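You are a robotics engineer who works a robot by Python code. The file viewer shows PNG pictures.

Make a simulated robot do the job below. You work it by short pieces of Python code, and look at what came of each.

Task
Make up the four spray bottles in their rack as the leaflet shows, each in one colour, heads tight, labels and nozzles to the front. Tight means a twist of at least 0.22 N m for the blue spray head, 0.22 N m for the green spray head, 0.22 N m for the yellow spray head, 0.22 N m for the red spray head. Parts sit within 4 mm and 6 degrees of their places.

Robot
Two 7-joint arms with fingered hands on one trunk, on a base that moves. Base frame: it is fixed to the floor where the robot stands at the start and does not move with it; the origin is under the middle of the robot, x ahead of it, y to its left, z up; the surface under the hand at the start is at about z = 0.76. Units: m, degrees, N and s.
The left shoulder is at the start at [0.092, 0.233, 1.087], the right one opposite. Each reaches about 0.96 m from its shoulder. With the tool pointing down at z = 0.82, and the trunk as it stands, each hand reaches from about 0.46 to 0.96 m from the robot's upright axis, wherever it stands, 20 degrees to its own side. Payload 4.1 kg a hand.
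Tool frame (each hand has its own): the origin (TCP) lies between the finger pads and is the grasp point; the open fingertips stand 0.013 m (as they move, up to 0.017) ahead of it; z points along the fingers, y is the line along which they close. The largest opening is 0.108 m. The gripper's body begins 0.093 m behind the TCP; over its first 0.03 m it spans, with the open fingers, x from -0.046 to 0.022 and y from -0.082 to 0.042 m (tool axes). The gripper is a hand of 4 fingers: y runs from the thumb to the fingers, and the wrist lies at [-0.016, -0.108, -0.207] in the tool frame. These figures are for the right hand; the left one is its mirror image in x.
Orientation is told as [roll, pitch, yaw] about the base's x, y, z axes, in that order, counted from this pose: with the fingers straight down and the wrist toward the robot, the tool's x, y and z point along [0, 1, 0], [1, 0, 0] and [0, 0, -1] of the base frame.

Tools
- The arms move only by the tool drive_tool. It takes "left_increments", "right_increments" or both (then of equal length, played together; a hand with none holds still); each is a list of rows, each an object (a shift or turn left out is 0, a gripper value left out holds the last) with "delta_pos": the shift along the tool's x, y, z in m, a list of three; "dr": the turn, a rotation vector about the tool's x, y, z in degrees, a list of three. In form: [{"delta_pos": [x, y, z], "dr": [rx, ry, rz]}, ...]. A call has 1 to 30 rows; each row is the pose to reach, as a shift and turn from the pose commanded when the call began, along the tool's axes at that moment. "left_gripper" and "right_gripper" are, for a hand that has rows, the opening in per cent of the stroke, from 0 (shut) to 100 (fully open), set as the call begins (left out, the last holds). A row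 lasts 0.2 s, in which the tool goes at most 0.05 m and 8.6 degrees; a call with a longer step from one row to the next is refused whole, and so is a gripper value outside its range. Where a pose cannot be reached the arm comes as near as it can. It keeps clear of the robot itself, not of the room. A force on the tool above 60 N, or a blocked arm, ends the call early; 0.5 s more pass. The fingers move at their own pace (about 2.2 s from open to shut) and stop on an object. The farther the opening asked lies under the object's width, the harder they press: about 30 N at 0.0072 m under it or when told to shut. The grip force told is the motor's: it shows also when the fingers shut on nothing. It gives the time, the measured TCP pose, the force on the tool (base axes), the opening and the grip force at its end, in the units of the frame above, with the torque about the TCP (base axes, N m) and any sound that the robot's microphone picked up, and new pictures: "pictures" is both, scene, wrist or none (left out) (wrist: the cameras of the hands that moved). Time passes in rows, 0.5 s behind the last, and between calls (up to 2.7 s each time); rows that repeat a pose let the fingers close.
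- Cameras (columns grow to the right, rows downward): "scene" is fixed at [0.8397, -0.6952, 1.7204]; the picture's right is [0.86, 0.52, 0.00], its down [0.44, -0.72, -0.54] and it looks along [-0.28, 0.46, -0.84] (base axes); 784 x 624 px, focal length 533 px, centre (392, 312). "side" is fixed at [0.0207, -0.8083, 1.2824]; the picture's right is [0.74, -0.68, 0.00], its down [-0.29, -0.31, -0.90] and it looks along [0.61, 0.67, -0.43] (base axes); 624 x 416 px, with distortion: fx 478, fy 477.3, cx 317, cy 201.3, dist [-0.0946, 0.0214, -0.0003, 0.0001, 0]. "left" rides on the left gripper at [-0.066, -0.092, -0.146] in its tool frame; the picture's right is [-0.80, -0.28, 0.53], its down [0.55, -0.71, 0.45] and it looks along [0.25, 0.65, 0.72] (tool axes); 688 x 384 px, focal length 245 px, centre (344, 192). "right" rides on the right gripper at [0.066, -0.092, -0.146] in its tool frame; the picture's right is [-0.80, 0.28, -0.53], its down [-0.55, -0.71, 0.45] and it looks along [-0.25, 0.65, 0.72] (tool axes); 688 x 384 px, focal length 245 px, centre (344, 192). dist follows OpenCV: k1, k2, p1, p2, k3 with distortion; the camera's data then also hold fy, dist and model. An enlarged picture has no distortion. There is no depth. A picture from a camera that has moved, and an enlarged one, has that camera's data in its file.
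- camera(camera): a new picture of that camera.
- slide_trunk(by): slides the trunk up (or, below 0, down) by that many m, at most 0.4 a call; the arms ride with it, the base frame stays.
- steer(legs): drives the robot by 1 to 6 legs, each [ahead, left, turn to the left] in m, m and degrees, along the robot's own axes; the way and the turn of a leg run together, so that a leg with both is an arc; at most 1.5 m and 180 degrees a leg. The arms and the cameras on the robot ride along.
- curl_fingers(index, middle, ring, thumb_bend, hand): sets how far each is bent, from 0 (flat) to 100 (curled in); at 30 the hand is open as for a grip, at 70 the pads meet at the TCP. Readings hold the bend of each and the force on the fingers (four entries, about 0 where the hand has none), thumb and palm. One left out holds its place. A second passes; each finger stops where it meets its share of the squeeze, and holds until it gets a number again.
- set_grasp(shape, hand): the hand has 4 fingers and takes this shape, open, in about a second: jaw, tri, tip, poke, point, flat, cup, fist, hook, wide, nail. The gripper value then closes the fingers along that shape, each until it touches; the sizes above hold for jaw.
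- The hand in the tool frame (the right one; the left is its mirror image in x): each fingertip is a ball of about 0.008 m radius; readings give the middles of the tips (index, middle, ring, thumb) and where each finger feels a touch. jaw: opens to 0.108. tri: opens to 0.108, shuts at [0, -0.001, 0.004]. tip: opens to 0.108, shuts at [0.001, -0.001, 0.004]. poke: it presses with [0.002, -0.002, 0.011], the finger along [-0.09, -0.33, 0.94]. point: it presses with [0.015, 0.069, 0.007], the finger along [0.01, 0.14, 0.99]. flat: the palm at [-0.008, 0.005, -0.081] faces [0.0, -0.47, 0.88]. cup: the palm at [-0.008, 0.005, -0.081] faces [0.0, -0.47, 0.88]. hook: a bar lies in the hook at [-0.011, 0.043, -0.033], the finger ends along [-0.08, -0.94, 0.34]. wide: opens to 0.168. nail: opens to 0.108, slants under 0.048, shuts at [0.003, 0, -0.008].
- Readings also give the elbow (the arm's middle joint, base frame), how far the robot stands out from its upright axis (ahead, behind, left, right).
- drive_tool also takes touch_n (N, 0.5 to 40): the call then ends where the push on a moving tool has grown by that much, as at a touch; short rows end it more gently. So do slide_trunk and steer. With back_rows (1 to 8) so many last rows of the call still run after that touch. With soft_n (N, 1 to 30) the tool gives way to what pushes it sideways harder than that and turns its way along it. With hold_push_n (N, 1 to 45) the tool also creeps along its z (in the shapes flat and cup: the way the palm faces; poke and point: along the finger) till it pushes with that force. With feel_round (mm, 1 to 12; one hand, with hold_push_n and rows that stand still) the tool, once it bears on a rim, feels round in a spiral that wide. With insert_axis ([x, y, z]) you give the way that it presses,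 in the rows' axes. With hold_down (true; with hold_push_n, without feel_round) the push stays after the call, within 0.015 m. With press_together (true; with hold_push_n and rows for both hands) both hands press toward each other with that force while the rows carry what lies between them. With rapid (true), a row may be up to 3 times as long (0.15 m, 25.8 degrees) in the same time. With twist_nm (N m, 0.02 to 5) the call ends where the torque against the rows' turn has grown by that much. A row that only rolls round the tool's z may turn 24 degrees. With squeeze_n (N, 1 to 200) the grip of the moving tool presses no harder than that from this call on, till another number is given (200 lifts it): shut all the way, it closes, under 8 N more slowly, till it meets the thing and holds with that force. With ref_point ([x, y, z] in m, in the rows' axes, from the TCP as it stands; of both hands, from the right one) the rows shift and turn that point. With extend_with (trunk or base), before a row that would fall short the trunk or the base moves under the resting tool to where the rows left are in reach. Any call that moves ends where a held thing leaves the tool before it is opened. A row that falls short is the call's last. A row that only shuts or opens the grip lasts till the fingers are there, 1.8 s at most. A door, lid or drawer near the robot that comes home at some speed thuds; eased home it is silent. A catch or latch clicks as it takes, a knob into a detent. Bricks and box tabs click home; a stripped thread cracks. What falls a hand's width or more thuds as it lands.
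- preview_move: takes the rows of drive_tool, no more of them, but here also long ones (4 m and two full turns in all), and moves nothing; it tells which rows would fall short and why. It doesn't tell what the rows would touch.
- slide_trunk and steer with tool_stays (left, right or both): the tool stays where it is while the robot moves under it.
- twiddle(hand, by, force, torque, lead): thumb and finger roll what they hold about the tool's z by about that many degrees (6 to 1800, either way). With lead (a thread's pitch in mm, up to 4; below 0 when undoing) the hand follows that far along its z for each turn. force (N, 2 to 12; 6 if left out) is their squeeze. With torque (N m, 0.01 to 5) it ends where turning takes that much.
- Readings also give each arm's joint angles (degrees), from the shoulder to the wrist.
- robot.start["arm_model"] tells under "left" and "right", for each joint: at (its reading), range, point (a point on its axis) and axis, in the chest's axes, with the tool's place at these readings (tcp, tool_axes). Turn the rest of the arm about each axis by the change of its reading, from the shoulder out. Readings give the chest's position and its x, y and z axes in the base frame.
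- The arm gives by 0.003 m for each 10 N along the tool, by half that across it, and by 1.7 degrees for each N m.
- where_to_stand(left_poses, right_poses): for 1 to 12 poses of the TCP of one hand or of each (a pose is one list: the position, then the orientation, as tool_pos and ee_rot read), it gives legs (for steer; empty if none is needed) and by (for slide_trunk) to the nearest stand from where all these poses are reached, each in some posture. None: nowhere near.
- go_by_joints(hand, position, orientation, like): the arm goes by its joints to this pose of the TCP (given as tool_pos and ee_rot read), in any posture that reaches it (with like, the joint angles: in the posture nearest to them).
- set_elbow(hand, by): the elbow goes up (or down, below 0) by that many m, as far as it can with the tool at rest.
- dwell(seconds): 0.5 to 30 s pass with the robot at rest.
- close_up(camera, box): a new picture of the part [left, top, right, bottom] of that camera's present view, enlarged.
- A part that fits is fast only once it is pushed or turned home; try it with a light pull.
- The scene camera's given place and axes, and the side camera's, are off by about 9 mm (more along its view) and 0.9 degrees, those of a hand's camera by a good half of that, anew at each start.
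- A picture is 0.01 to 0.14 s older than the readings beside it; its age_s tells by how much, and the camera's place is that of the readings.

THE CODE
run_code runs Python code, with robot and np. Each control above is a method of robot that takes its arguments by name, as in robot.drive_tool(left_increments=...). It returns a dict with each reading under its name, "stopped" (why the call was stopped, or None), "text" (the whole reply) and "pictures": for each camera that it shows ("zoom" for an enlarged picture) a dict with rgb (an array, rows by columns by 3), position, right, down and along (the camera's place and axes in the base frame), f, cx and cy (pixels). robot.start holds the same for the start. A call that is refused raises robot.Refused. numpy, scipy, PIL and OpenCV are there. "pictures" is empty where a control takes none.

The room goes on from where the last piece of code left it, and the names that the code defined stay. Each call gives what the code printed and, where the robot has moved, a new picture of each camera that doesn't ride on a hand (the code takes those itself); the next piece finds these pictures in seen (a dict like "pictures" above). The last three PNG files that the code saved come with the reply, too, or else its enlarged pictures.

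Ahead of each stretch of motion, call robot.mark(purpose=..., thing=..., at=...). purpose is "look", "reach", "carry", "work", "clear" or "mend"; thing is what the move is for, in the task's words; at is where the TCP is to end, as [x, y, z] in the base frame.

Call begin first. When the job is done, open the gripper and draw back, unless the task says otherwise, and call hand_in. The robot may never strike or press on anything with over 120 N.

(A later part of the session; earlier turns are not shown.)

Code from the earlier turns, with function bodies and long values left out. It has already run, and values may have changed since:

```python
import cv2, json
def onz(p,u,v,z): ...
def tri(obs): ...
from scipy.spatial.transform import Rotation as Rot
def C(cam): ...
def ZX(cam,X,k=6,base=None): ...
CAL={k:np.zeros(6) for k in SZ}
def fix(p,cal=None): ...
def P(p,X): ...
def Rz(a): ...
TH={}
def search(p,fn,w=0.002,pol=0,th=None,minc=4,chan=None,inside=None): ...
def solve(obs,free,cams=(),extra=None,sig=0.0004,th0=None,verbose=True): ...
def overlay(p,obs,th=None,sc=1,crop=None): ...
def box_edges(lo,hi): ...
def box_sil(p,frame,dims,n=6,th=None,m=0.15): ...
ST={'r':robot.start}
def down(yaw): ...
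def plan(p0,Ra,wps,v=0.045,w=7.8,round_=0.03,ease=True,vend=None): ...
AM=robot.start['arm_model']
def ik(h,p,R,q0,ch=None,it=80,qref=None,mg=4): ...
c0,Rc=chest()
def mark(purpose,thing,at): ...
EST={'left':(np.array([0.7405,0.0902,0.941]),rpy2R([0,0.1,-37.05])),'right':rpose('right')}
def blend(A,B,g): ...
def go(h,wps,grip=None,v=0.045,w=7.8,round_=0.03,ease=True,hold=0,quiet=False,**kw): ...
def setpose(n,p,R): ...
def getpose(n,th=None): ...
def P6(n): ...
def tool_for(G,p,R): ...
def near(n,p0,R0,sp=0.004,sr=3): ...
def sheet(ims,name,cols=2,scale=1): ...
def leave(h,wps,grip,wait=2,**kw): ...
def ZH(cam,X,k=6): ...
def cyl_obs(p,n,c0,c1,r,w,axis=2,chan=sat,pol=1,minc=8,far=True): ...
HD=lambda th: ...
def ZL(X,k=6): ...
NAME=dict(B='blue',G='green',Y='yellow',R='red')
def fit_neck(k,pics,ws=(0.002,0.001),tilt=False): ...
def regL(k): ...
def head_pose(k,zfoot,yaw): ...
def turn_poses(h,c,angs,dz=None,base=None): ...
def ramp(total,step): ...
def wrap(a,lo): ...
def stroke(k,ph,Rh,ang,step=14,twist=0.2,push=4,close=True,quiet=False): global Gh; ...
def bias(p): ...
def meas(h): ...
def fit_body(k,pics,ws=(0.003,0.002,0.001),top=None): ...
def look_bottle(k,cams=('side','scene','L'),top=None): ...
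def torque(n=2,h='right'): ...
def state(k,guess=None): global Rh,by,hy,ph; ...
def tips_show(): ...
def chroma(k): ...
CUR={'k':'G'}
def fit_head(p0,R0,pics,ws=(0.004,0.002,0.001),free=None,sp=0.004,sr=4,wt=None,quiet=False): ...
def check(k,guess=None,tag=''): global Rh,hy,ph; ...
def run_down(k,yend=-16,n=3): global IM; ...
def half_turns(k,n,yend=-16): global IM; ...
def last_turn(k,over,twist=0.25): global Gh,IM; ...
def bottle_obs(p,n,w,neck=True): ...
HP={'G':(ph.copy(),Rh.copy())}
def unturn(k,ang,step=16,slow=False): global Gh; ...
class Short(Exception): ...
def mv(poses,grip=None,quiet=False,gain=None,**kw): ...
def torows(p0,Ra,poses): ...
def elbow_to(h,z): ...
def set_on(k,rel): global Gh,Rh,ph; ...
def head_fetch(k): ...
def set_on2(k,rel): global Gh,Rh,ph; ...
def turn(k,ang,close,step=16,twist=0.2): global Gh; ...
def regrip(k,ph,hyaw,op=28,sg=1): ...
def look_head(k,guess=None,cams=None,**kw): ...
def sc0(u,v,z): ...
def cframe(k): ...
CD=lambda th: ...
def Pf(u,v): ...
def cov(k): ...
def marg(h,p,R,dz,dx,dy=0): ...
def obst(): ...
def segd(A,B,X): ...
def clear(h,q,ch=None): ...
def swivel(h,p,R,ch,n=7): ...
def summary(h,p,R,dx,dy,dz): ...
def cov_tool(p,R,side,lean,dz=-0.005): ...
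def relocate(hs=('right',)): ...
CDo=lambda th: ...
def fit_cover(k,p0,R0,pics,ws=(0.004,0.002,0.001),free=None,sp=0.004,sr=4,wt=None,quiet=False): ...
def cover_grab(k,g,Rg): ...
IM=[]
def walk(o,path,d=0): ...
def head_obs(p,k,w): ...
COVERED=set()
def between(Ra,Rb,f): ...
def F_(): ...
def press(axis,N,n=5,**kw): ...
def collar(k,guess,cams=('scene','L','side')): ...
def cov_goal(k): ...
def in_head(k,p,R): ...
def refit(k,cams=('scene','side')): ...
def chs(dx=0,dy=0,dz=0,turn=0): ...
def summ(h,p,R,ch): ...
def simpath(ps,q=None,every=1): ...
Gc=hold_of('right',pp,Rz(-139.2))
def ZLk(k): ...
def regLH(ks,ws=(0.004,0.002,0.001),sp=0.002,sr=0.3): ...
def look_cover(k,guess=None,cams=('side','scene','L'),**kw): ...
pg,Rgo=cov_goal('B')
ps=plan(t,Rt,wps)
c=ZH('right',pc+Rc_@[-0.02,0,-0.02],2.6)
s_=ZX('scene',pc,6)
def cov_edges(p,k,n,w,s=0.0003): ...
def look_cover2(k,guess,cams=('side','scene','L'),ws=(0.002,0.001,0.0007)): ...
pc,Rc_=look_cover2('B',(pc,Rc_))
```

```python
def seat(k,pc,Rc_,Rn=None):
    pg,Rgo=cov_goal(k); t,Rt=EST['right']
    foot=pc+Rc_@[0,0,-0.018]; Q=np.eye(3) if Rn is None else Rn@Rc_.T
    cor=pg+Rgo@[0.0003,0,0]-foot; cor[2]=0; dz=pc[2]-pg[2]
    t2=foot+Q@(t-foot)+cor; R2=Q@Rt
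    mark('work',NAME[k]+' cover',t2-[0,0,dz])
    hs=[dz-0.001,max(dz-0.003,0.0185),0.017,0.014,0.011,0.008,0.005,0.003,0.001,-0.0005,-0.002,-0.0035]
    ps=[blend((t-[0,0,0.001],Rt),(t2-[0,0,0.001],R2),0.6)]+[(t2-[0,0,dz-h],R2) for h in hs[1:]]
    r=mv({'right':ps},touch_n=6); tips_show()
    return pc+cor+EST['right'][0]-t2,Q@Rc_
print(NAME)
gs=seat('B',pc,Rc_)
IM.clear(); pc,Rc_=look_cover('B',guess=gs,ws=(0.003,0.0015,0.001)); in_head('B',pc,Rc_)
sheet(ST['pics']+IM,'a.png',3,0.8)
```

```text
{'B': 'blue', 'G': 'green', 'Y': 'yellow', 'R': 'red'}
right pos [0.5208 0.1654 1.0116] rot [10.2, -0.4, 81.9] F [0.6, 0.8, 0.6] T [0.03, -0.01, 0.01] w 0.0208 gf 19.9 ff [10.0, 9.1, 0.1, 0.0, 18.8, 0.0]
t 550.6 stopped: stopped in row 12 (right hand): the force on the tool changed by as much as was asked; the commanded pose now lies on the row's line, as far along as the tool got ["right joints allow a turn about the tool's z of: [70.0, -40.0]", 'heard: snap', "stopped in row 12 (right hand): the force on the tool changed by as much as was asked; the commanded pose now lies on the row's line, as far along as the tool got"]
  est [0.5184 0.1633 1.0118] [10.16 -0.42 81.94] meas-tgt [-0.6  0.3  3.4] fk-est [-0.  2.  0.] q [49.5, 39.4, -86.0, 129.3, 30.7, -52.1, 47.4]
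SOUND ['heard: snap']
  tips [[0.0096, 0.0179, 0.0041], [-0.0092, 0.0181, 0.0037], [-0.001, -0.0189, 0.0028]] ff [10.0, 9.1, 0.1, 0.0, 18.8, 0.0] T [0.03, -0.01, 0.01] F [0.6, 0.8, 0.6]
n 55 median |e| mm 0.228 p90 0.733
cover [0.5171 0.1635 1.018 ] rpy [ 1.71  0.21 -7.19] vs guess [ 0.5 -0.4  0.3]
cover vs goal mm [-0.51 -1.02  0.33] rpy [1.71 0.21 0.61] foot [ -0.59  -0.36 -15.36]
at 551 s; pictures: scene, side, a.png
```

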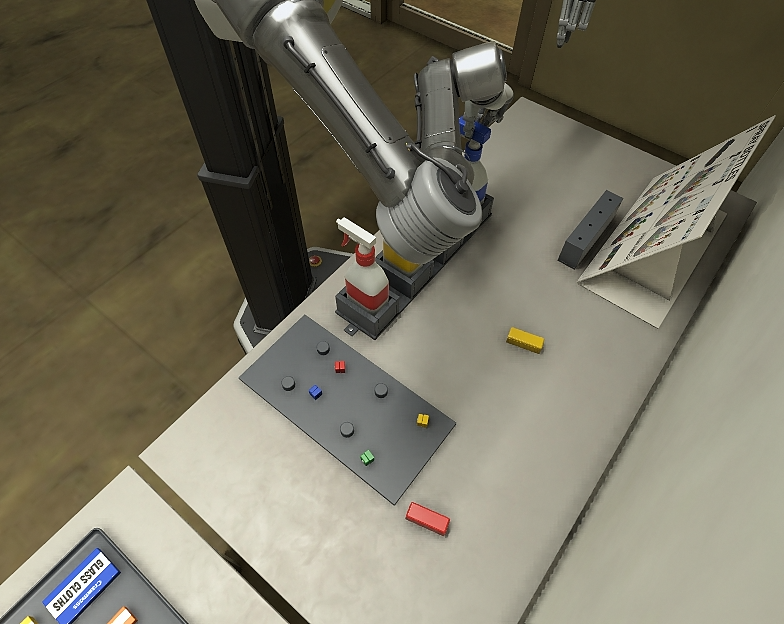

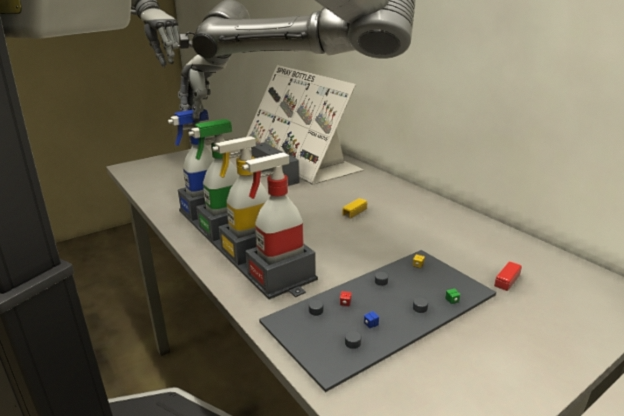

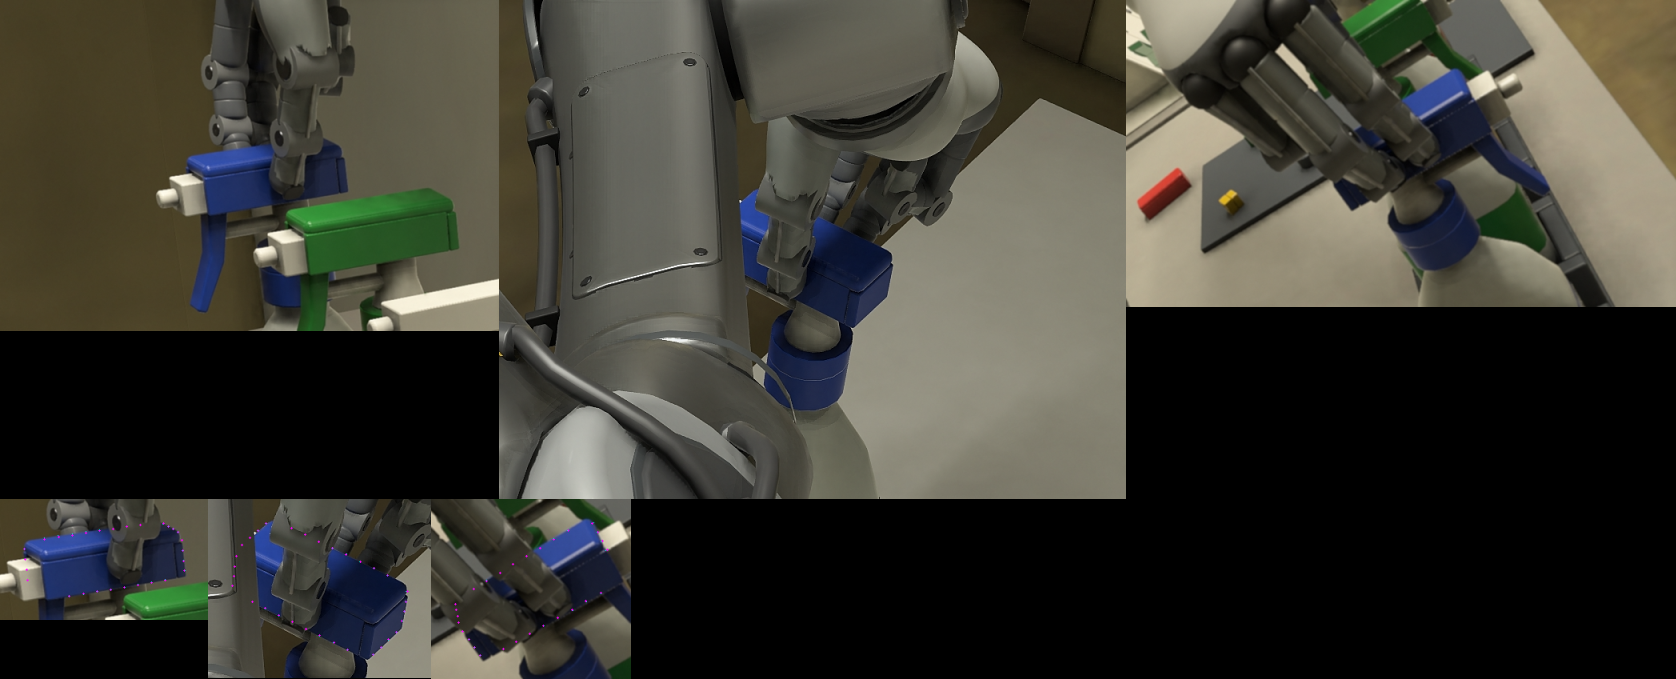

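```python
def collar(k,guess,cams=('scene','L','side')):
    setpose('o',*guess); c=guess[0]+[-.01,0,-.03]
    pics=[ZL(c,ZLk(k)) if cam=='L' else ZX(cam,c) for cam in cams]
    for w in(0.004,0.002,0.001):
        O=[o for p in pics for o in cyl_obs(p,'o',TH['co_lo'],TH['co_hi'],TH['co_r'],w,chan=chroma(k),minc=4) if len(o['idx'])]
        solve(O,['o_x','o_y','o_z'],extra=near('o',*guess,0.005,3),verbose=False)
    IM.extend([overlay(q,O,crop=30) for q in pics]); p=getpose('o')[0]; print('collar vs rest mm',((p-HP[k][0])*1000).round(2)); return p
def pull(k,pc,Rc_,cams=('scene','L'),cc=('side','scene','L')):
    CUR['k']=k; c0_=collar(k,HP[k],cams)
    t,Rt=EST['right']; r=mv({'right':[(t+[0,0,z],Rt) for z in(0.002,0.0035)]},gain=0,quiet=True); tips_show()
    c1=collar(k,(HP[k][0]+[0,0,0.0015],HP[k][1]),cams)
    p3,R3=look_cover(k,guess=(pc+[0,0,0.003],Rc_),cams=cc,ws=(0.003,0.0015,0.001),quiet=True)
    print('collar rose %.1f cover rose %.1f'%(1000*(c1-c0_)[2],1000*(p3-pc)[2])); return (c1-c0_)[2]
IM.clear(); rose=pull('B',pc,Rc_)
NZ0={'B':(315,392),'R':(340,367),'G':(367,457),'Y':(423,420)}
NP={}
for k,(u,v) in NZ0.items():
    X=sc0(u,v,0.78); NP[k]=[ZX('scene',X,12),ZX('side',X,12)]; print(k,X)
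sheet([NP[k][0] for k in 'BGYR'],'a.png',2,0.8); sheet([NP[k][1] for k in 'BGYR'],'b.png',2,1)
```

```text
collar vs rest mm [-0.72 -0.27  0.29]
  tips [[0.0096, 0.0179, 0.0041], [-0.0092, 0.0181, 0.0037], [-0.001, -0.0189, 0.0028]] ff [9.7, 9.1, 0.1, 0.0, 18.6, 0.1] T [0.08, 0.03, 0.0] F [-0.2, 1.2, -1.0]
collar vs rest mm [-0.91 -0.44  2.83]
collar rose 2.5 cover rose 2.7
B [ 0.4986 -0.4087  0.78  ]
R [ 0.5095 -0.3398  0.78  ]
G [ 0.6509 -0.4637  0.78  ]
Y [ 0.7025 -0.3513  0.78  ]
at 551 s; pictures: scene, side, a.png, b.png
```

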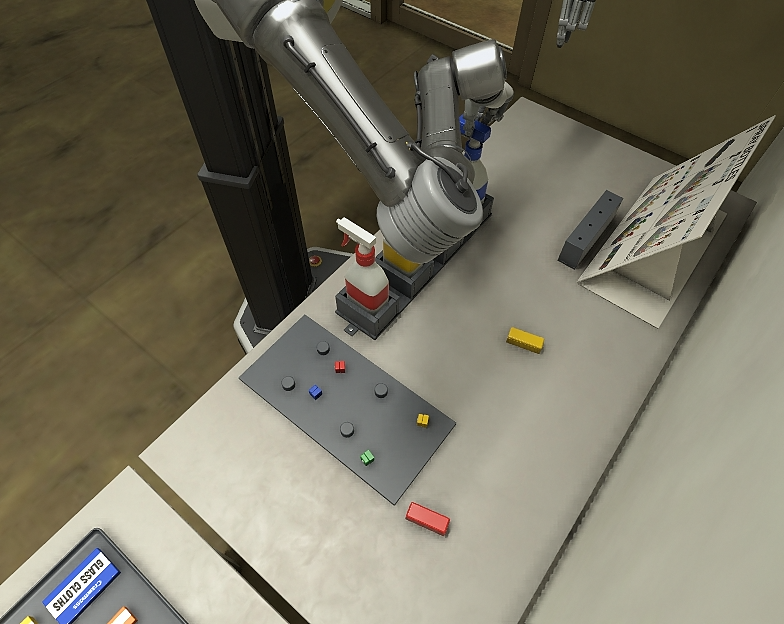

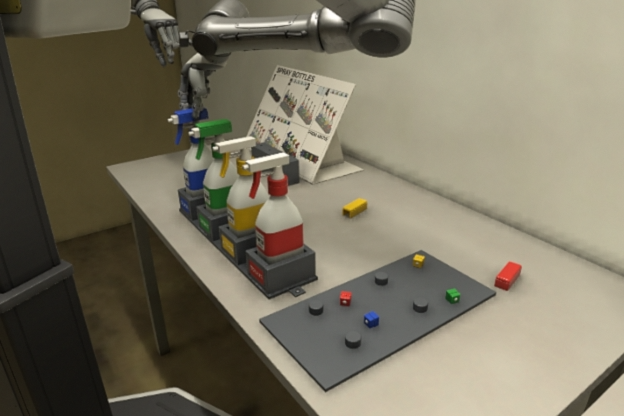

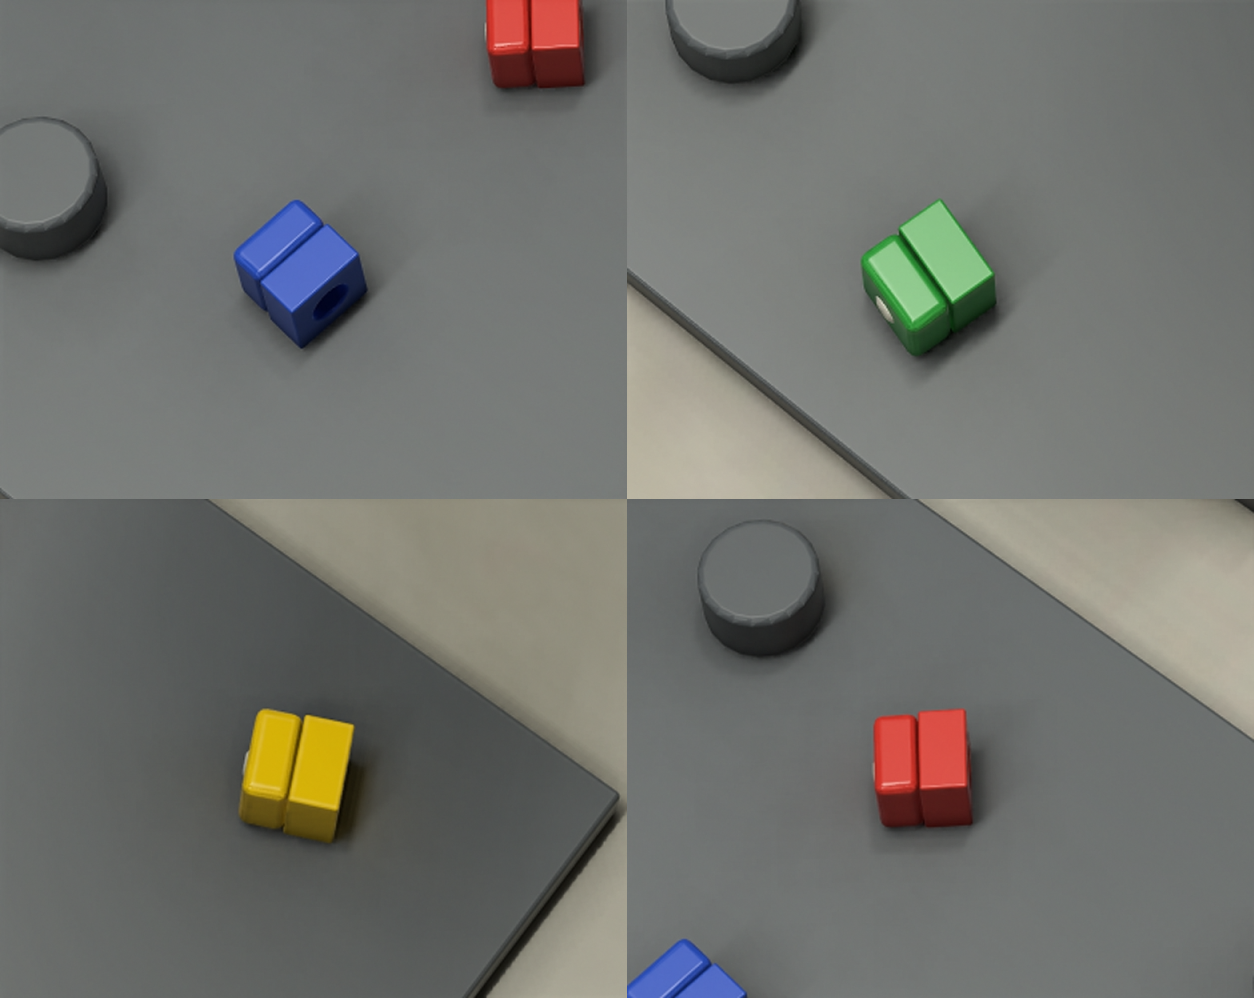

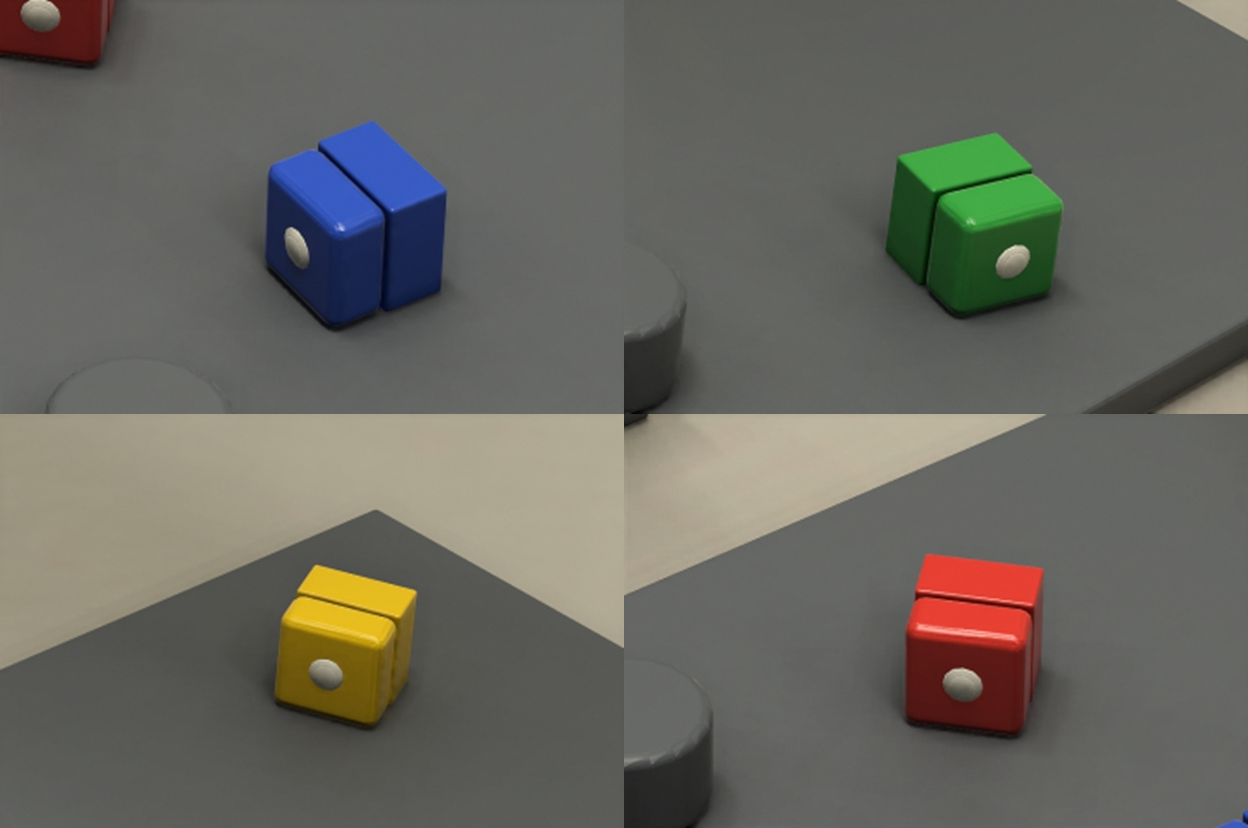

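```python
TH.update(nz_L=0.019,nz_W=0.018,nz_H=0.018,nz_z=0.777)
ND=lambda th:((-th['nz_L']/2,-th['nz_W']/2,-th['nz_H']/2),(th['nz_L']/2,th['nz_W']/2,th['nz_H']/2))
def nframe(k): return lambda th:(np.array([th['n'+k+'_x'],th['n'+k+'_y'],th['nz_z']]),Rz(th['n'+k+'_yaw']))
px={'B':((301,273),(356,224),-21),'G':((929-627,277),(975-624,224),66),'Y':((297,775-499),(346,646-414),22),'R':((923-627,768-499),(975-624,645-414),33)}
for k,(a_,b_,yw) in px.items():
    X,e=tri([(NP[k][0],a_[0]/0.8,a_[1]/0.8),(NP[k][1],*b_)]); print(k,X,e); TH.update({'n'+k+'_x':X[0],'n'+k+'_y':X[1],'n'+k+'_yaw':yw})
def nz_obs(p,k,fr,w):
    fs,c=box_sil(p,fr,ND,6,m=0.18); return [search(p,fn,w,1,chan=chroma(k),inside=c,minc=8) for fn,_ in fs]
for w in(0.003,0.0015,0.0007):
    O=[o for k in 'BGYR' for p in NP[k] for o in nz_obs(p,k,nframe(k),w) if len(o['idx'])]
    solve(O,['n'+k+s for k in 'BGYR' for s in('_x','_y','_yaw')]+(['nz_L','nz_W','nz_H','nz_z'] if w<0.002 else ['nz_z']))
print({k:round(float(v),4) for k,v in TH.items() if k.startswith(('nB','nG','nY','nR','nz'))})
sheet([overlay(p,O,crop=30) for k in 'BGYR' for p in NP[k]],'a.png',4,1.6)
```

```text
B [ 0.4999 -0.415   0.7805] [0.0007, 0.0007]
G [ 0.6519 -0.4696  0.7797] [0.0005, 0.0005]
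Y [ 0.7025 -0.3579  0.7786] [0.0007, 0.0007]
R [ 0.5095 -0.3465  0.7801] [0.0011, 0.0011]
n 69 median |e| mm 0.305 p90 1.390
n 86 median |e| mm 0.129 p90 0.321
n 134 median |e| mm 0.119 p90 0.291
{'nz_L': 0.0184, 'nz_W': 0.0175, 'nz_H': 0.0168, 'nz_z': 0.7784, 'nB_x': 0.4965, 'nB_y': -0.4186, 'nB_yaw': -15.9126, 'nG_x': 0.6521, 'nG_y': -0.4647, 'nG_yaw': 67.7632, 'nY_x': 0.7003, 'nY_y': -0.3447, 'nY_yaw': 15.2733, 'nR_x': 0.5094, 'nR_y': -0.3397, 'nR_yaw': 36.127}
at 551 s; pictures: a.png
```

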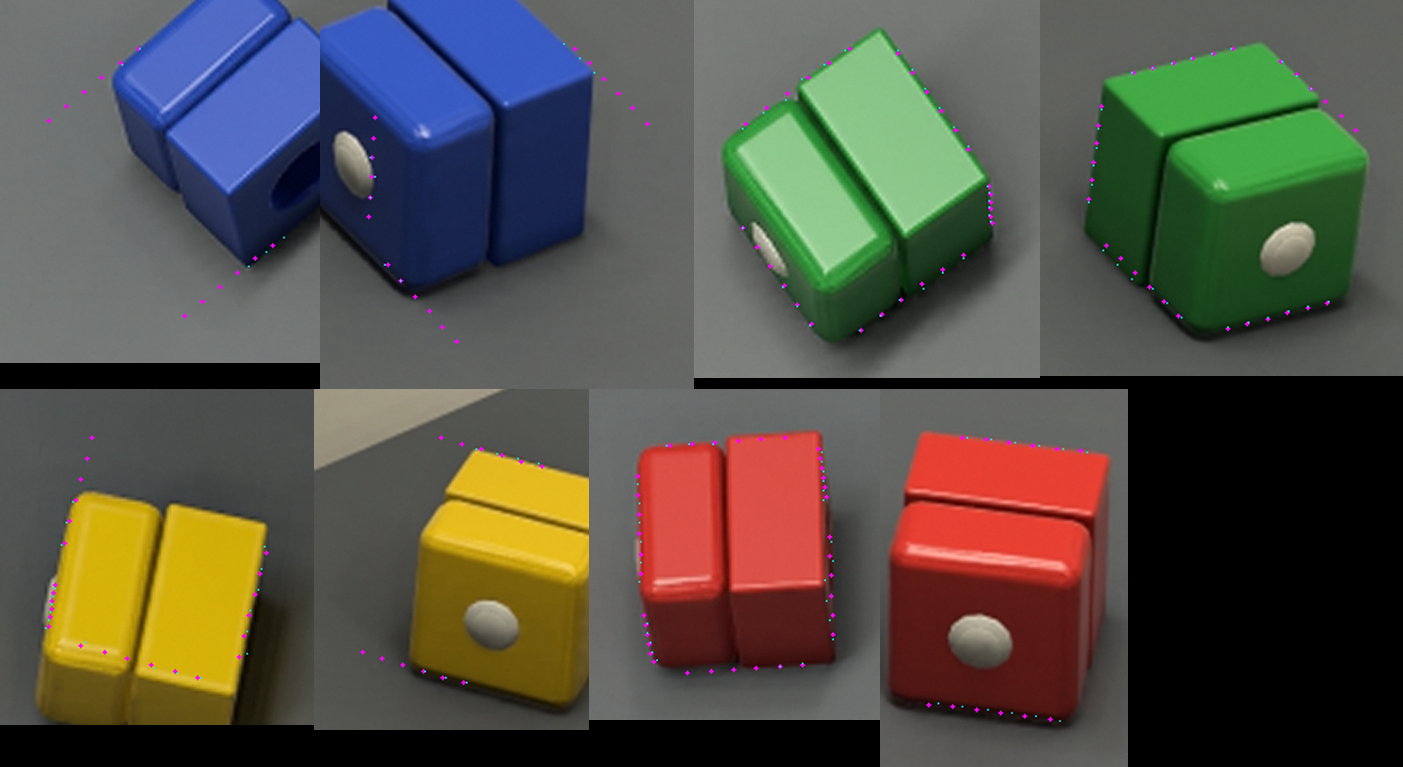

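```python
for k,(u,v) in NZ0.items():
    a_=px[k][0]; X=onz(fix(NP[k][0]),a_[0]/0.8,a_[1]/0.8,0.778); print(k,X); TH.update({'n'+k+'_x':X[0],'n'+k+'_y':X[1],'n'+k+'_yaw':px[k][2]})
TH.update(nz_L=0.0185,nz_W=0.018,nz_H=0.018,nz_z=0.778)
for w in(0.003,0.0015,0.0007):
    O=[o for k in 'BGYR' for p in NP[k] for o in nz_obs(p,k,nframe(k),w) if len(o['idx'])]
    solve(O,['n'+k+s for k in 'BGYR' for s in('_x','_y','_yaw')]+(['nz_L','nz_W','nz_H','nz_z'] if w<0.002 else ['nz_z']))
print({k:round(float(v),4) for k,v in TH.items() if k.startswith(('nB','nG','nY','nR','nz'))})
sheet([overlay(p,O,crop=30) for k in 'BGYR' for p in NP[k]],'a.png',4,1.6)
```

```text
B [ 0.4994 -0.4082  0.778 ]
R [ 0.5089 -0.339   0.778 ]
G [ 0.652  -0.4641  0.778 ]
Y [ 0.703  -0.3521  0.778 ]
n 285 median |e| mm 0.296 p90 0.886
n 283 median |e| mm 0.174 p90 0.498
n 282 median |e| mm 0.152 p90 0.436
{'nz_L': 0.0182, 'nz_W': 0.0173, 'nz_H': 0.0171, 'nz_z': 0.7782, 'nB_x': 0.4992, 'nB_y': -0.4083, 'nB_yaw': -13.9554, 'nG_x': 0.6521, 'nG_y': -0.4644, 'nG_yaw': 65.6117, 'nY_x': 0.7027, 'nY_y': -0.352, 'nY_yaw': 17.1741, 'nR_x': 0.5091, 'nR_y': -0.3392, 'nR_yaw': 35.1076}
at 551 s; pictures: a.png
```

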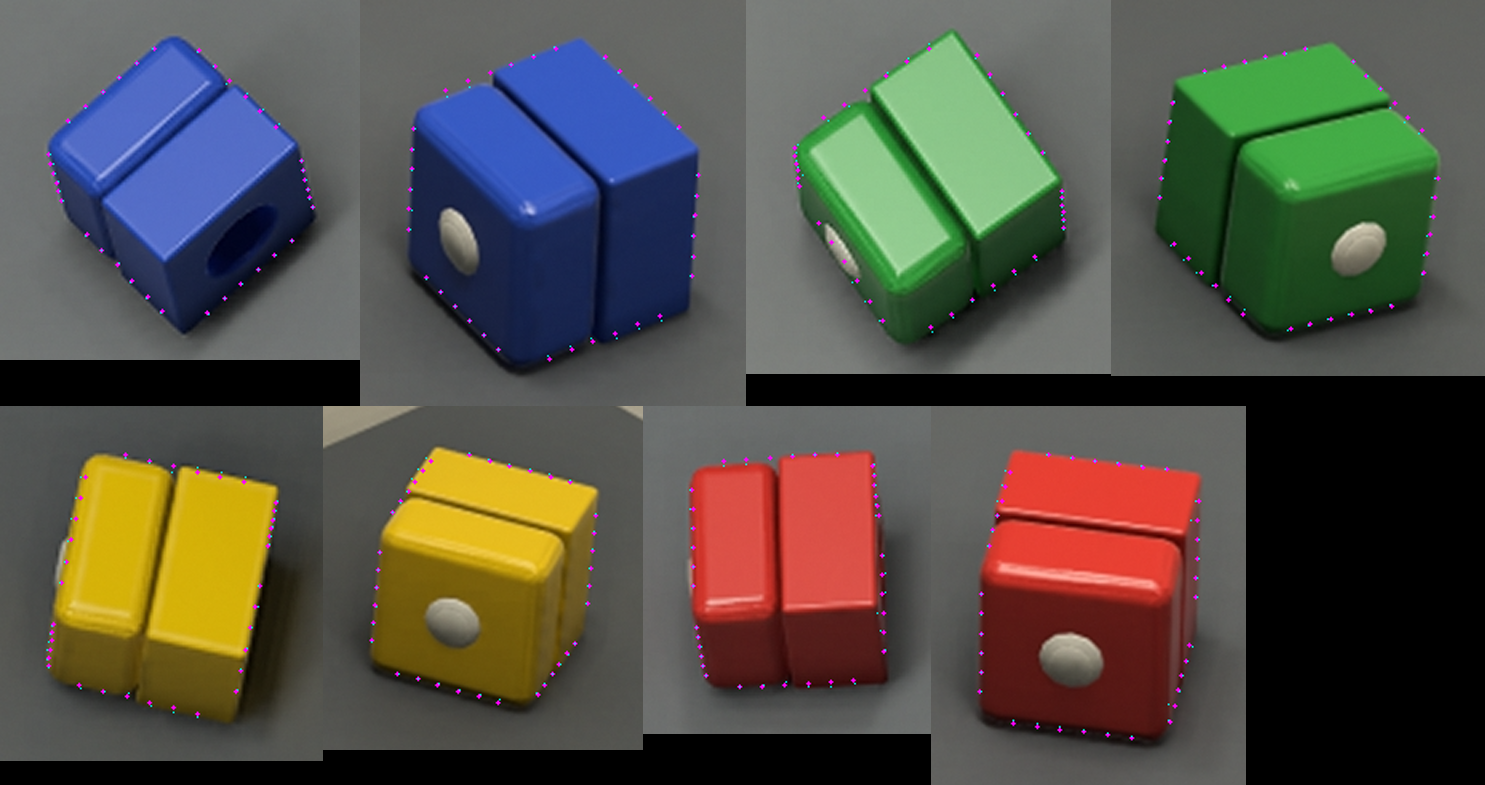

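```python
def noz(k): return nframe(k)(TH)
def noz_goal(k):
    p,R=HP[k]; R=Rz(Rot.from_matrix(R).as_euler('xyz',degrees=True)[2]); return p+R@[-0.0547-0.0092,0,-0.008],R
def noz_tool(p,R,lean,dz=0.0):
    Rt=R@Rot.from_euler('y',lean,degrees=True).as_matrix()@down(90)
    return p+[0,0,dz]-Rt@[0.0,-0.0006,0.0035],Rt
def left_hold(k,lean=20,x=0.012):
    p,R=cov_goal(k); Rt=R@Rot.from_euler('y',lean,degrees=True).as_matrix()@down(-90)
    return p+R@[0.0102+x,0,-0.010]-Rt@[0,-0.0006,0.0035],Rt
def chabs(x,y,z,turn=0): return np.array([x+0.004,y,z]),Rz(turn)@Rc
SL=[np.array(s) for s in([58,71,-68,99,138,-63,-85],[30,50,-50,100,60,-50,0],[40,40,-60,120,60,-60,20],[20,30,-30,90,20,-60,60],[40,60,-60,100,90,-50,-40])]
def bq(h,p,R,ch,seeds=None):
    lo,hi=np.array(AM[h]['range']).T; out=None
    for s_ in seeds or [[40,38,-63,125,63,-61,17],[25,35,-30,60,15,-40,75],[40,50,-60,60,80,-60,-60]]:
        q,e,el=ik(h,p,R,s_,ch,40,mg=1)
        if e<0.002 and q[5]<0:
            m=min((q-lo).min(),(hi-q).min(),abs(q[5]))
            if out is None or m>out[0]: out=(m,q,el)
            if m>20: break
    return out
def ms(h,p,R,ch):
    o=bq(h,p,R,ch); return '--' if o is None else '%2d'%o[0]
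import time; t0=time.time()
for st in[(0.03,-0.24,1.25),(0.08,-0.24,1.3),(0.1,-0.28,1.33),(0.13,-0.3,1.38),(0.05,-0.3,1.25),(0.08,-0.3,1.28)]:
    ch=chabs(*st)
    print(st,'Ypl',ms('right',*cov_tool(*cov_goal('Y'),1,0),ch),'Rc',[ms('right',*cov_tool(*f('R'),1,l),ch) for l in(0,10) for f in(cov,cov_goal)],
      'pick',[ms('right',*noz_tool(*noz(k),0),ch) for k in'BGYR'],'pl',[ms('right',*noz_tool(noz_goal(k)[0]+[-0.015,0,0],noz_goal(k)[1],0),ch) for k in'BGYR'],'L',[ms('left',*left_hold(k),ch) for k in'BGYR'])
print(time.time()-t0)
```

```text
(0.03, -0.24, 1.25) Ypl 24 Rc ['25', ' 9', '26', '14'] pick ['23', '21', '41', '39'] pl ['14', '29', '16', ' 1'] L ['21', '29', '29', '27']
(0.08, -0.24, 1.3) Ypl 20 Rc ['22', ' 4', '27', ' 8'] pick ['22', '27', '48', '36'] pl ['11', '26', '13', ' 1'] L ['27', '29', '20', '19']
(0.1, -0.28, 1.33) Ypl 25 Rc ['24', ' 8', '24', '11'] pick ['25', '30', '49', '38'] pl [' 4', '19', '19', ' 2'] L ['27', '30', '19', '16']
(0.13, -0.3, 1.38) Ypl 28 Rc ['23', '11', '21', '14'] pick ['30', '33', '45', '42'] pl ['--', '13', '24', ' 6'] L ['30', '29', '18', '14']
(0.05, -0.3, 1.25) Ypl 30 Rc ['21', '12', '22', '17'] pick ['20', '24', '46', '37'] pl [' 4', '21', '22', ' 4'] L ['18', '27', '27', '22']
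(0.08, -0.3, 1.28) Ypl 27 Rc ['20', ' 9', '23', '13'] pick ['20', '28', '49', '35'] pl [' 3', '19', '21', ' 2'] L ['21', '30', '22', '17']
1.8731541633605957
at 551 s; pictures: none, as the robot has not moved
```

```python
def tasks(nl=0):
    T=[('Ypl','right',cov_tool(*cov_goal('Y'),1,0)),('Rpk','right',cov_tool(*cov('R'),1,10)),('Rpl','right',cov_tool(*cov_goal('R'),1,10))]
    T+=[('pk'+k,'right',noz_tool(*noz(k),nl)) for k in'GY']+[('pl'+k,'right',noz_tool(noz_goal(k)[0]+[-0.015,0,0],noz_goal(k)[1],nl)) for k in'BR']+[('L'+k,'left',left_hold(k)) for k in'BR']
    return T
def score(st,T,cut=-1):
    ch=chabs(*st); out=[]
    for n,h,(p,R) in sorted(T,key=lambda x:x[0] not in('plR','plB')):
        o=bq(h,p,R,ch); m=-1 if o is None else o[0]; out.append((n,int(m)))
        if m<cut: break
    return min(m for _,m in out),out
rng=np.random.default_rng(0); T=tasks(); res=[]; t0=time.time()
while time.time()-t0<45:
    st=(rng.uniform(-0.08,0.15),rng.uniform(-0.36,-0.1),rng.uniform(1.15,1.43),rng.uniform(-15,25))
    s,o=score(st,T,7)
    if s>=7: res.append((s,np.round(st,2).tolist(),o))
res.sort(key=lambda x:-x[0])
for x in res[:12]: print(x)
o=bq('right',*T[5][2],chabs(0.08,-0.3,1.28)); print(o)
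```

```text
(11, [0.06, -0.32, 1.43, 16.48], [('plB', 12), ('plR', 11), ('Ypl', 32), ('Rpk', 26), ('Rpl', 18), ('pkG', 33), ('pkY', 46), ('LB', 18), ('LR', 42)])
(8, [0.08, -0.31, 1.42, 11.85], [('plB', 8), ('plR', 10), ('Ypl', 31), ('Rpk', 27), ('Rpl', 17), ('pkG', 34), ('pkY', 48), ('LB', 23), ('LR', 36)])
(8, [0.05, -0.32, 1.43, 13.89], [('plB', 8), ('plR', 13), ('Ypl', 35), ('Rpk', 19), ('Rpl', 21), ('pkG', 32), ('pkY', 39), ('LB', 19), ('LR', 43)])
(8, [0.04, -0.33, 1.35, 11.91], [('plB', 9), ('plR', 8), ('Ypl', 31), ('Rpk', 28), ('Rpl', 17), ('pkG', 30), ('pkY', 51), ('LB', 16), ('LR', 38)])
(7, [0.09, -0.25, 1.43, 2.15], [('plB', 7), ('plR', 8), ('Ypl', 28), ('Rpk', 22), ('Rpl', 16), ('pkG', 30), ('pkY', 40), ('LB', 32), ('LR', 27)])
(7, [0.04, -0.26, 1.37, 3.6], [('plB', 10), ('plR', 7), ('Ypl', 30), ('Rpk', 18), ('Rpl', 19), ('pkG', 18), ('pkY', 30), ('LB', 25), ('LR', 34)])
(7, [0.01, -0.25, 1.27, -1.91], [('plB', 9), ('plR', 7), ('Ypl', 32), ('Rpk', 25), ('Rpl', 21), ('pkG', 15), ('pkY', 33), ('LB', 20), ('LR', 30)])
(np.float64(3.682824569172979), array([ 98.2912, -19.3172, -85.2389,  69.4305,  69.9175, -43.3152,  36.1052]), array([ 0.4573, -0.2758,  1.2716]))
at 551 s; pictures: none, as the robot has not moved
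```

```python
res=[]; t0=time.time()
while time.time()-t0<30:
    st=(rng.uniform(0.0,0.1),rng.uniform(-0.34,-0.2),1.417,rng.uniform(0,20))
    s,o=score(st,T,8)
    if s>=8: res.append((s,np.round(st,3).tolist(),o))
res.sort(key=lambda x:-x[0])
for x in res[:10]: print(x)
# floor plan of what the scene camera shows
s=C('scene'); print(sc0(138,457,0.7612),sc0(130,467,0.7612),sc0(521,98,0.7612),sc0(0,575,0.7612))
sheet([s,C('side')],'a.png',2)
```

```text
(11, [0.043, -0.319, 1.417, 16.35], [('plB', 12), ('plR', 11), ('Ypl', 33), ('Rpk', 24), ('Rpl', 19), ('pkG', 32), ('pkY', 43), ('LB', 16), ('LR', 41)])
(11, [0.034, -0.334, 1.417, 17.851], [('plB', 11), ('plR', 13), ('Ypl', 35), ('Rpk', 20), ('Rpl', 21), ('pkG', 31), ('pkY', 40), ('LB', 12), ('LR', 39)])
(11, [0.045, -0.332, 1.417, 19.582], [('plB', 14), ('plR', 11), ('Ypl', 32), ('Rpk', 30), ('Rpl', 18), ('pkG', 33), ('pkY', 49), ('LB', 13), ('LR', 39)])
(10, [0.047, -0.283, 1.417, 9.882], [('plB', 10), ('plR', 10), ('Ypl', 32), ('Rpk', 14), ('Rpl', 20), ('pkG', 19), ('pkY', 29), ('LB', 23), ('LR', 42)])
(10, [0.06, -0.299, 1.417, 11.848], [('plB', 10), ('plR', 10), ('Ypl', 31), ('Rpk', 25), ('Rpl', 18), ('pkG', 31), ('pkY', 44), ('LB', 22), ('LR', 40)])
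(10, [0.034, -0.284, 1.417, 13.064], [('plB', 14), ('plR', 10), ('Ypl', 31), ('Rpk', 14), ('Rpl', 19), ('pkG', 18), ('pkY', 28), ('LB', 20), ('LR', 42)])
(10, [0.074, -0.325, 1.417, 15.948], [('plB', 10), ('plR', 10), ('Ypl', 31), ('Rpk', 28), ('Rpl', 16), ('pkG', 35), ('pkY', 53), ('LB', 20), ('LR', 41)])
(10, [0.065, -0.325, 1.417, 15.833], [('plB', 10), ('plR', 10), ('Ypl', 32), ('Rpk', 29), ('Rpl', 17), ('pkG', 34), ('pkY', 51), ('LB', 19), ('LR', 42)])
(10, [0.023, -0.317, 1.417, 18.874], [('plB', 16), ('plR', 11), ('Ypl', 33), ('Rpk', 18), ('Rpl', 20), ('pkG', 30), ('pkY', 36), ('LB', 10), ('LR', 38)])
(10, [0.037, -0.328, 1.417, 16.03], [('plB', 10), ('plR', 13), ('Ypl', 35), ('Rpk', 18), ('Rpl', 21), ('pkG', 31), ('pkY', 38), ('LB', 15), ('LR', 40)])
[ 0.2924 -0.6729  0.7612] [ 0.2935 -0.6934  0.7612] [0.4635 0.6649 0.7612] [ 0.2445 -0.9267  0.7612]
at 551 s; pictures: a.png
```

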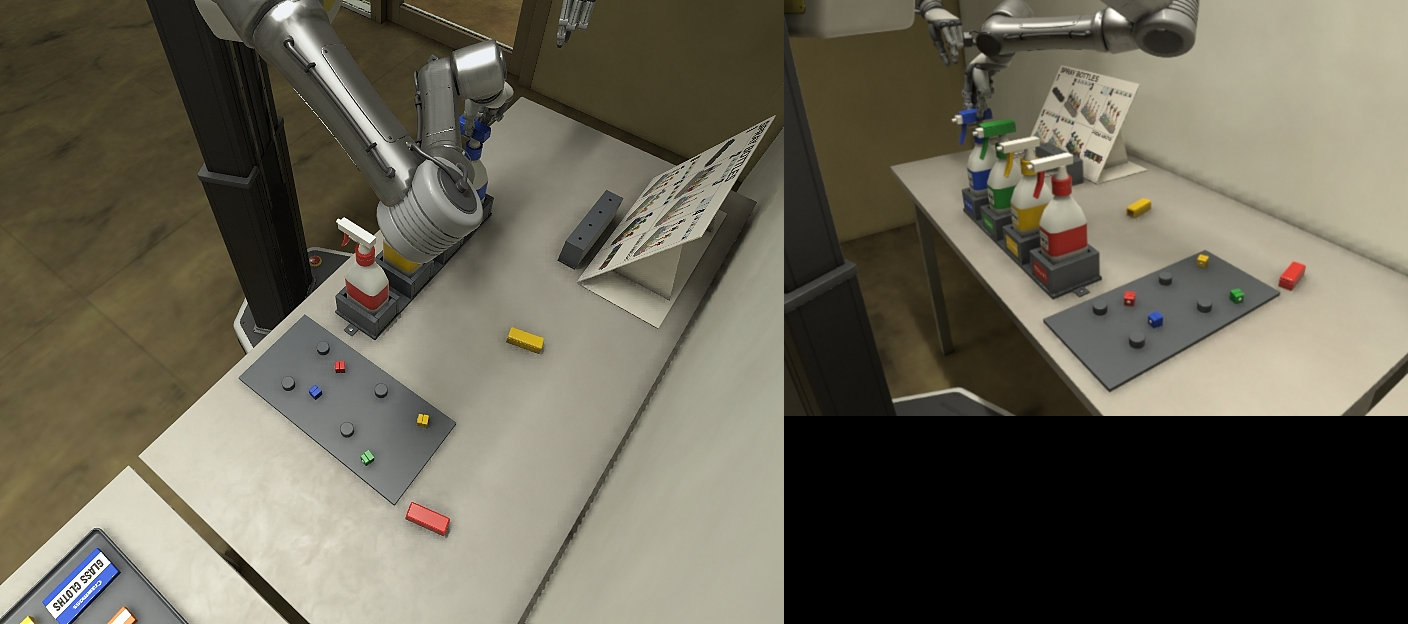

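```python
def setdown(dz):
    t,Rt=EST['right']; r=mv({'right':[(t+[0,0,-z],Rt) for z in(dz/2,dz)]},gain=0,quiet=True); tips_show()
setdown(0.0037)
p,R=cov('Y'); g,Rg=cov_tool(p+R@[-0.002,0,0],R,1,0,dz=-0.0045)
t,Rt=EST['right']
wps=[(t+[0,0,0.05],Rt),(np.array([0.64,0.07,1.06]),between(Rt,Rg,0.3)),(g+[-0.02,0.015,0.12],Rg),(g+[0,0,0.03],Rg)]
ps=plan(t,Rt,wps); simpath(ps+[(g,Rg)],every=3); print(robot.preview_move(right_increments=torows(t,Rt,ps+[(g,Rg)]))['text'][:100])
mark('clear','blue cover',wps[0][0])
r=leave('right',[wps[0]],40,wait=2,v=0.03)
mark('reach','yellow cover',g)
r=go('right',wps[1:])
print(r['right_elbow'],clear('right',np.array(r['right_joint angles'])))
IM.clear(); CUR['k']='Y'
c=ZH('right',p+[0,0,-0.01],3)
pp,RRr=fit_cover('Y',p,R,[c],free=['o_x','o_y','o_yaw'])
CUR['k']='B'; pc,Rc_=look_cover('B',guess=cov_goal('B'),ws=(0.003,0.0015,0.001)); in_head('B',pc,Rc_); collar('B',HP['B'],('scene','L'))
setpose('kB',pc,Rc_); COVERED.add('B')
sheet([c]+ST['pics']+IM,'a.png',3,0.8)
```

```text
tips [[0.0096, 0.0179, 0.0041], [-0.0092, 0.0181, 0.0037], [-0.001, -0.0189, 0.0028]] ff [9.9, 8.9, 0.0, 0.0, 18.9, 0.0] T [0.03, -0.02, -0.01] F [0.4, 0.1, 1.3]
[0.518 0.163 1.032] [ 51.  40. -85. 132.  33. -53.  48.] 0.0 [ 0.65 -0.28  1.24] 0.111
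[0.598 0.102 1.061] [ 58.  55. -85. 132.  48. -42.  34.] 0.0 [ 0.66 -0.35  1.33] 0.156
[0.683 0.024 1.009] [ 62.  63. -93. 121.  67. -26.   5.] 0.0 [ 0.65 -0.38  1.37] 0.176
[ 0.754 -0.051  0.924] [ 56.  62. -89. 102. 100. -26. -43.] 0.0 [ 0.64 -0.39  1.34] 0.199
[ 0.792 -0.087  0.823] [ 45.  51. -77.  77. 113. -36. -72.] 0.0 [ 0.62 -0.36  1.25] 0.199
[ 0.795 -0.089  0.779] [ 42.  44. -74.  65. 115. -39. -80.] 0.0 [ 0.61 -0.33  1.22] 0.171
every row is in reach
right fingertips at the last pose, as now bent (base frame): [[0.786, -0.071, 
right pos [0.5204 0.164  1.0604] rot [9.9, -0.3, 82.0] F [-0.7, 0.6, 0.0] T [-0.05, 0.0, 0.01] w 0.0429 gf 0.0 ff [0.0, 0.0, 0.0, 0.1, 0.0, 0.1]
t 555.0 stopped: None ["right joints allow a turn about the tool's z of: [110.0, -40.0]"]
  est [0.5186 0.1632 1.0615] [10.13 -0.4  81.95] meas-tgt [ 1.  -0.6 -0.7] fk-est [0.2 2.1 0.3] q [53.9, 41.0, -83.2, 134.7, 35.4, -55.9, 49.7]
right pos [ 0.7983 -0.0879  0.8088] rot [0.0, 0.1, 97.5] F [0.4, 0.0, 0.2] T [-0.02, 0.02, 0.0] w 0.0429 gf 0.1 ff [0.0, 0.2, 0.1, 0.0, 0.0, 0.0]
t 558.7 stopped: None ["right joints allow a turn about the tool's z of: [20.0, -130.0]"]
  est [ 0.7961 -0.0892  0.8089] [-0.02  0.07 97.66] meas-tgt [ 2.5 -0.2  0.7] fk-est [0.2 0.4 2.3] q [45.8, 49.2, -79.5, 73.1, 116.6, -34.7, -75.1]
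[0.6232, -0.3466, 1.255] 0.19705665782106652
n 18 median |e| mm 0.085 p90 0.409
cover [ 0.7958 -0.0916  0.7831] rpy [0.   0.   7.15] vs guess [-1.2 -1.9  0. ]
n 84 median |e| mm 0.322 p90 0.803
cover [0.5183 0.1634 1.018 ] rpy [ 2.41 -0.02 -6.94] vs guess [ 0.5 -1.   0.3]
cover vs goal mm [ 0.66 -0.96  0.29] rpy [ 2.41 -0.02  0.86] foot [  0.65  -0.04 -15.39]
collar vs rest mm [ 0.03  0.13 -0.32]
at 559 s; pictures: scene, side, a.png
```

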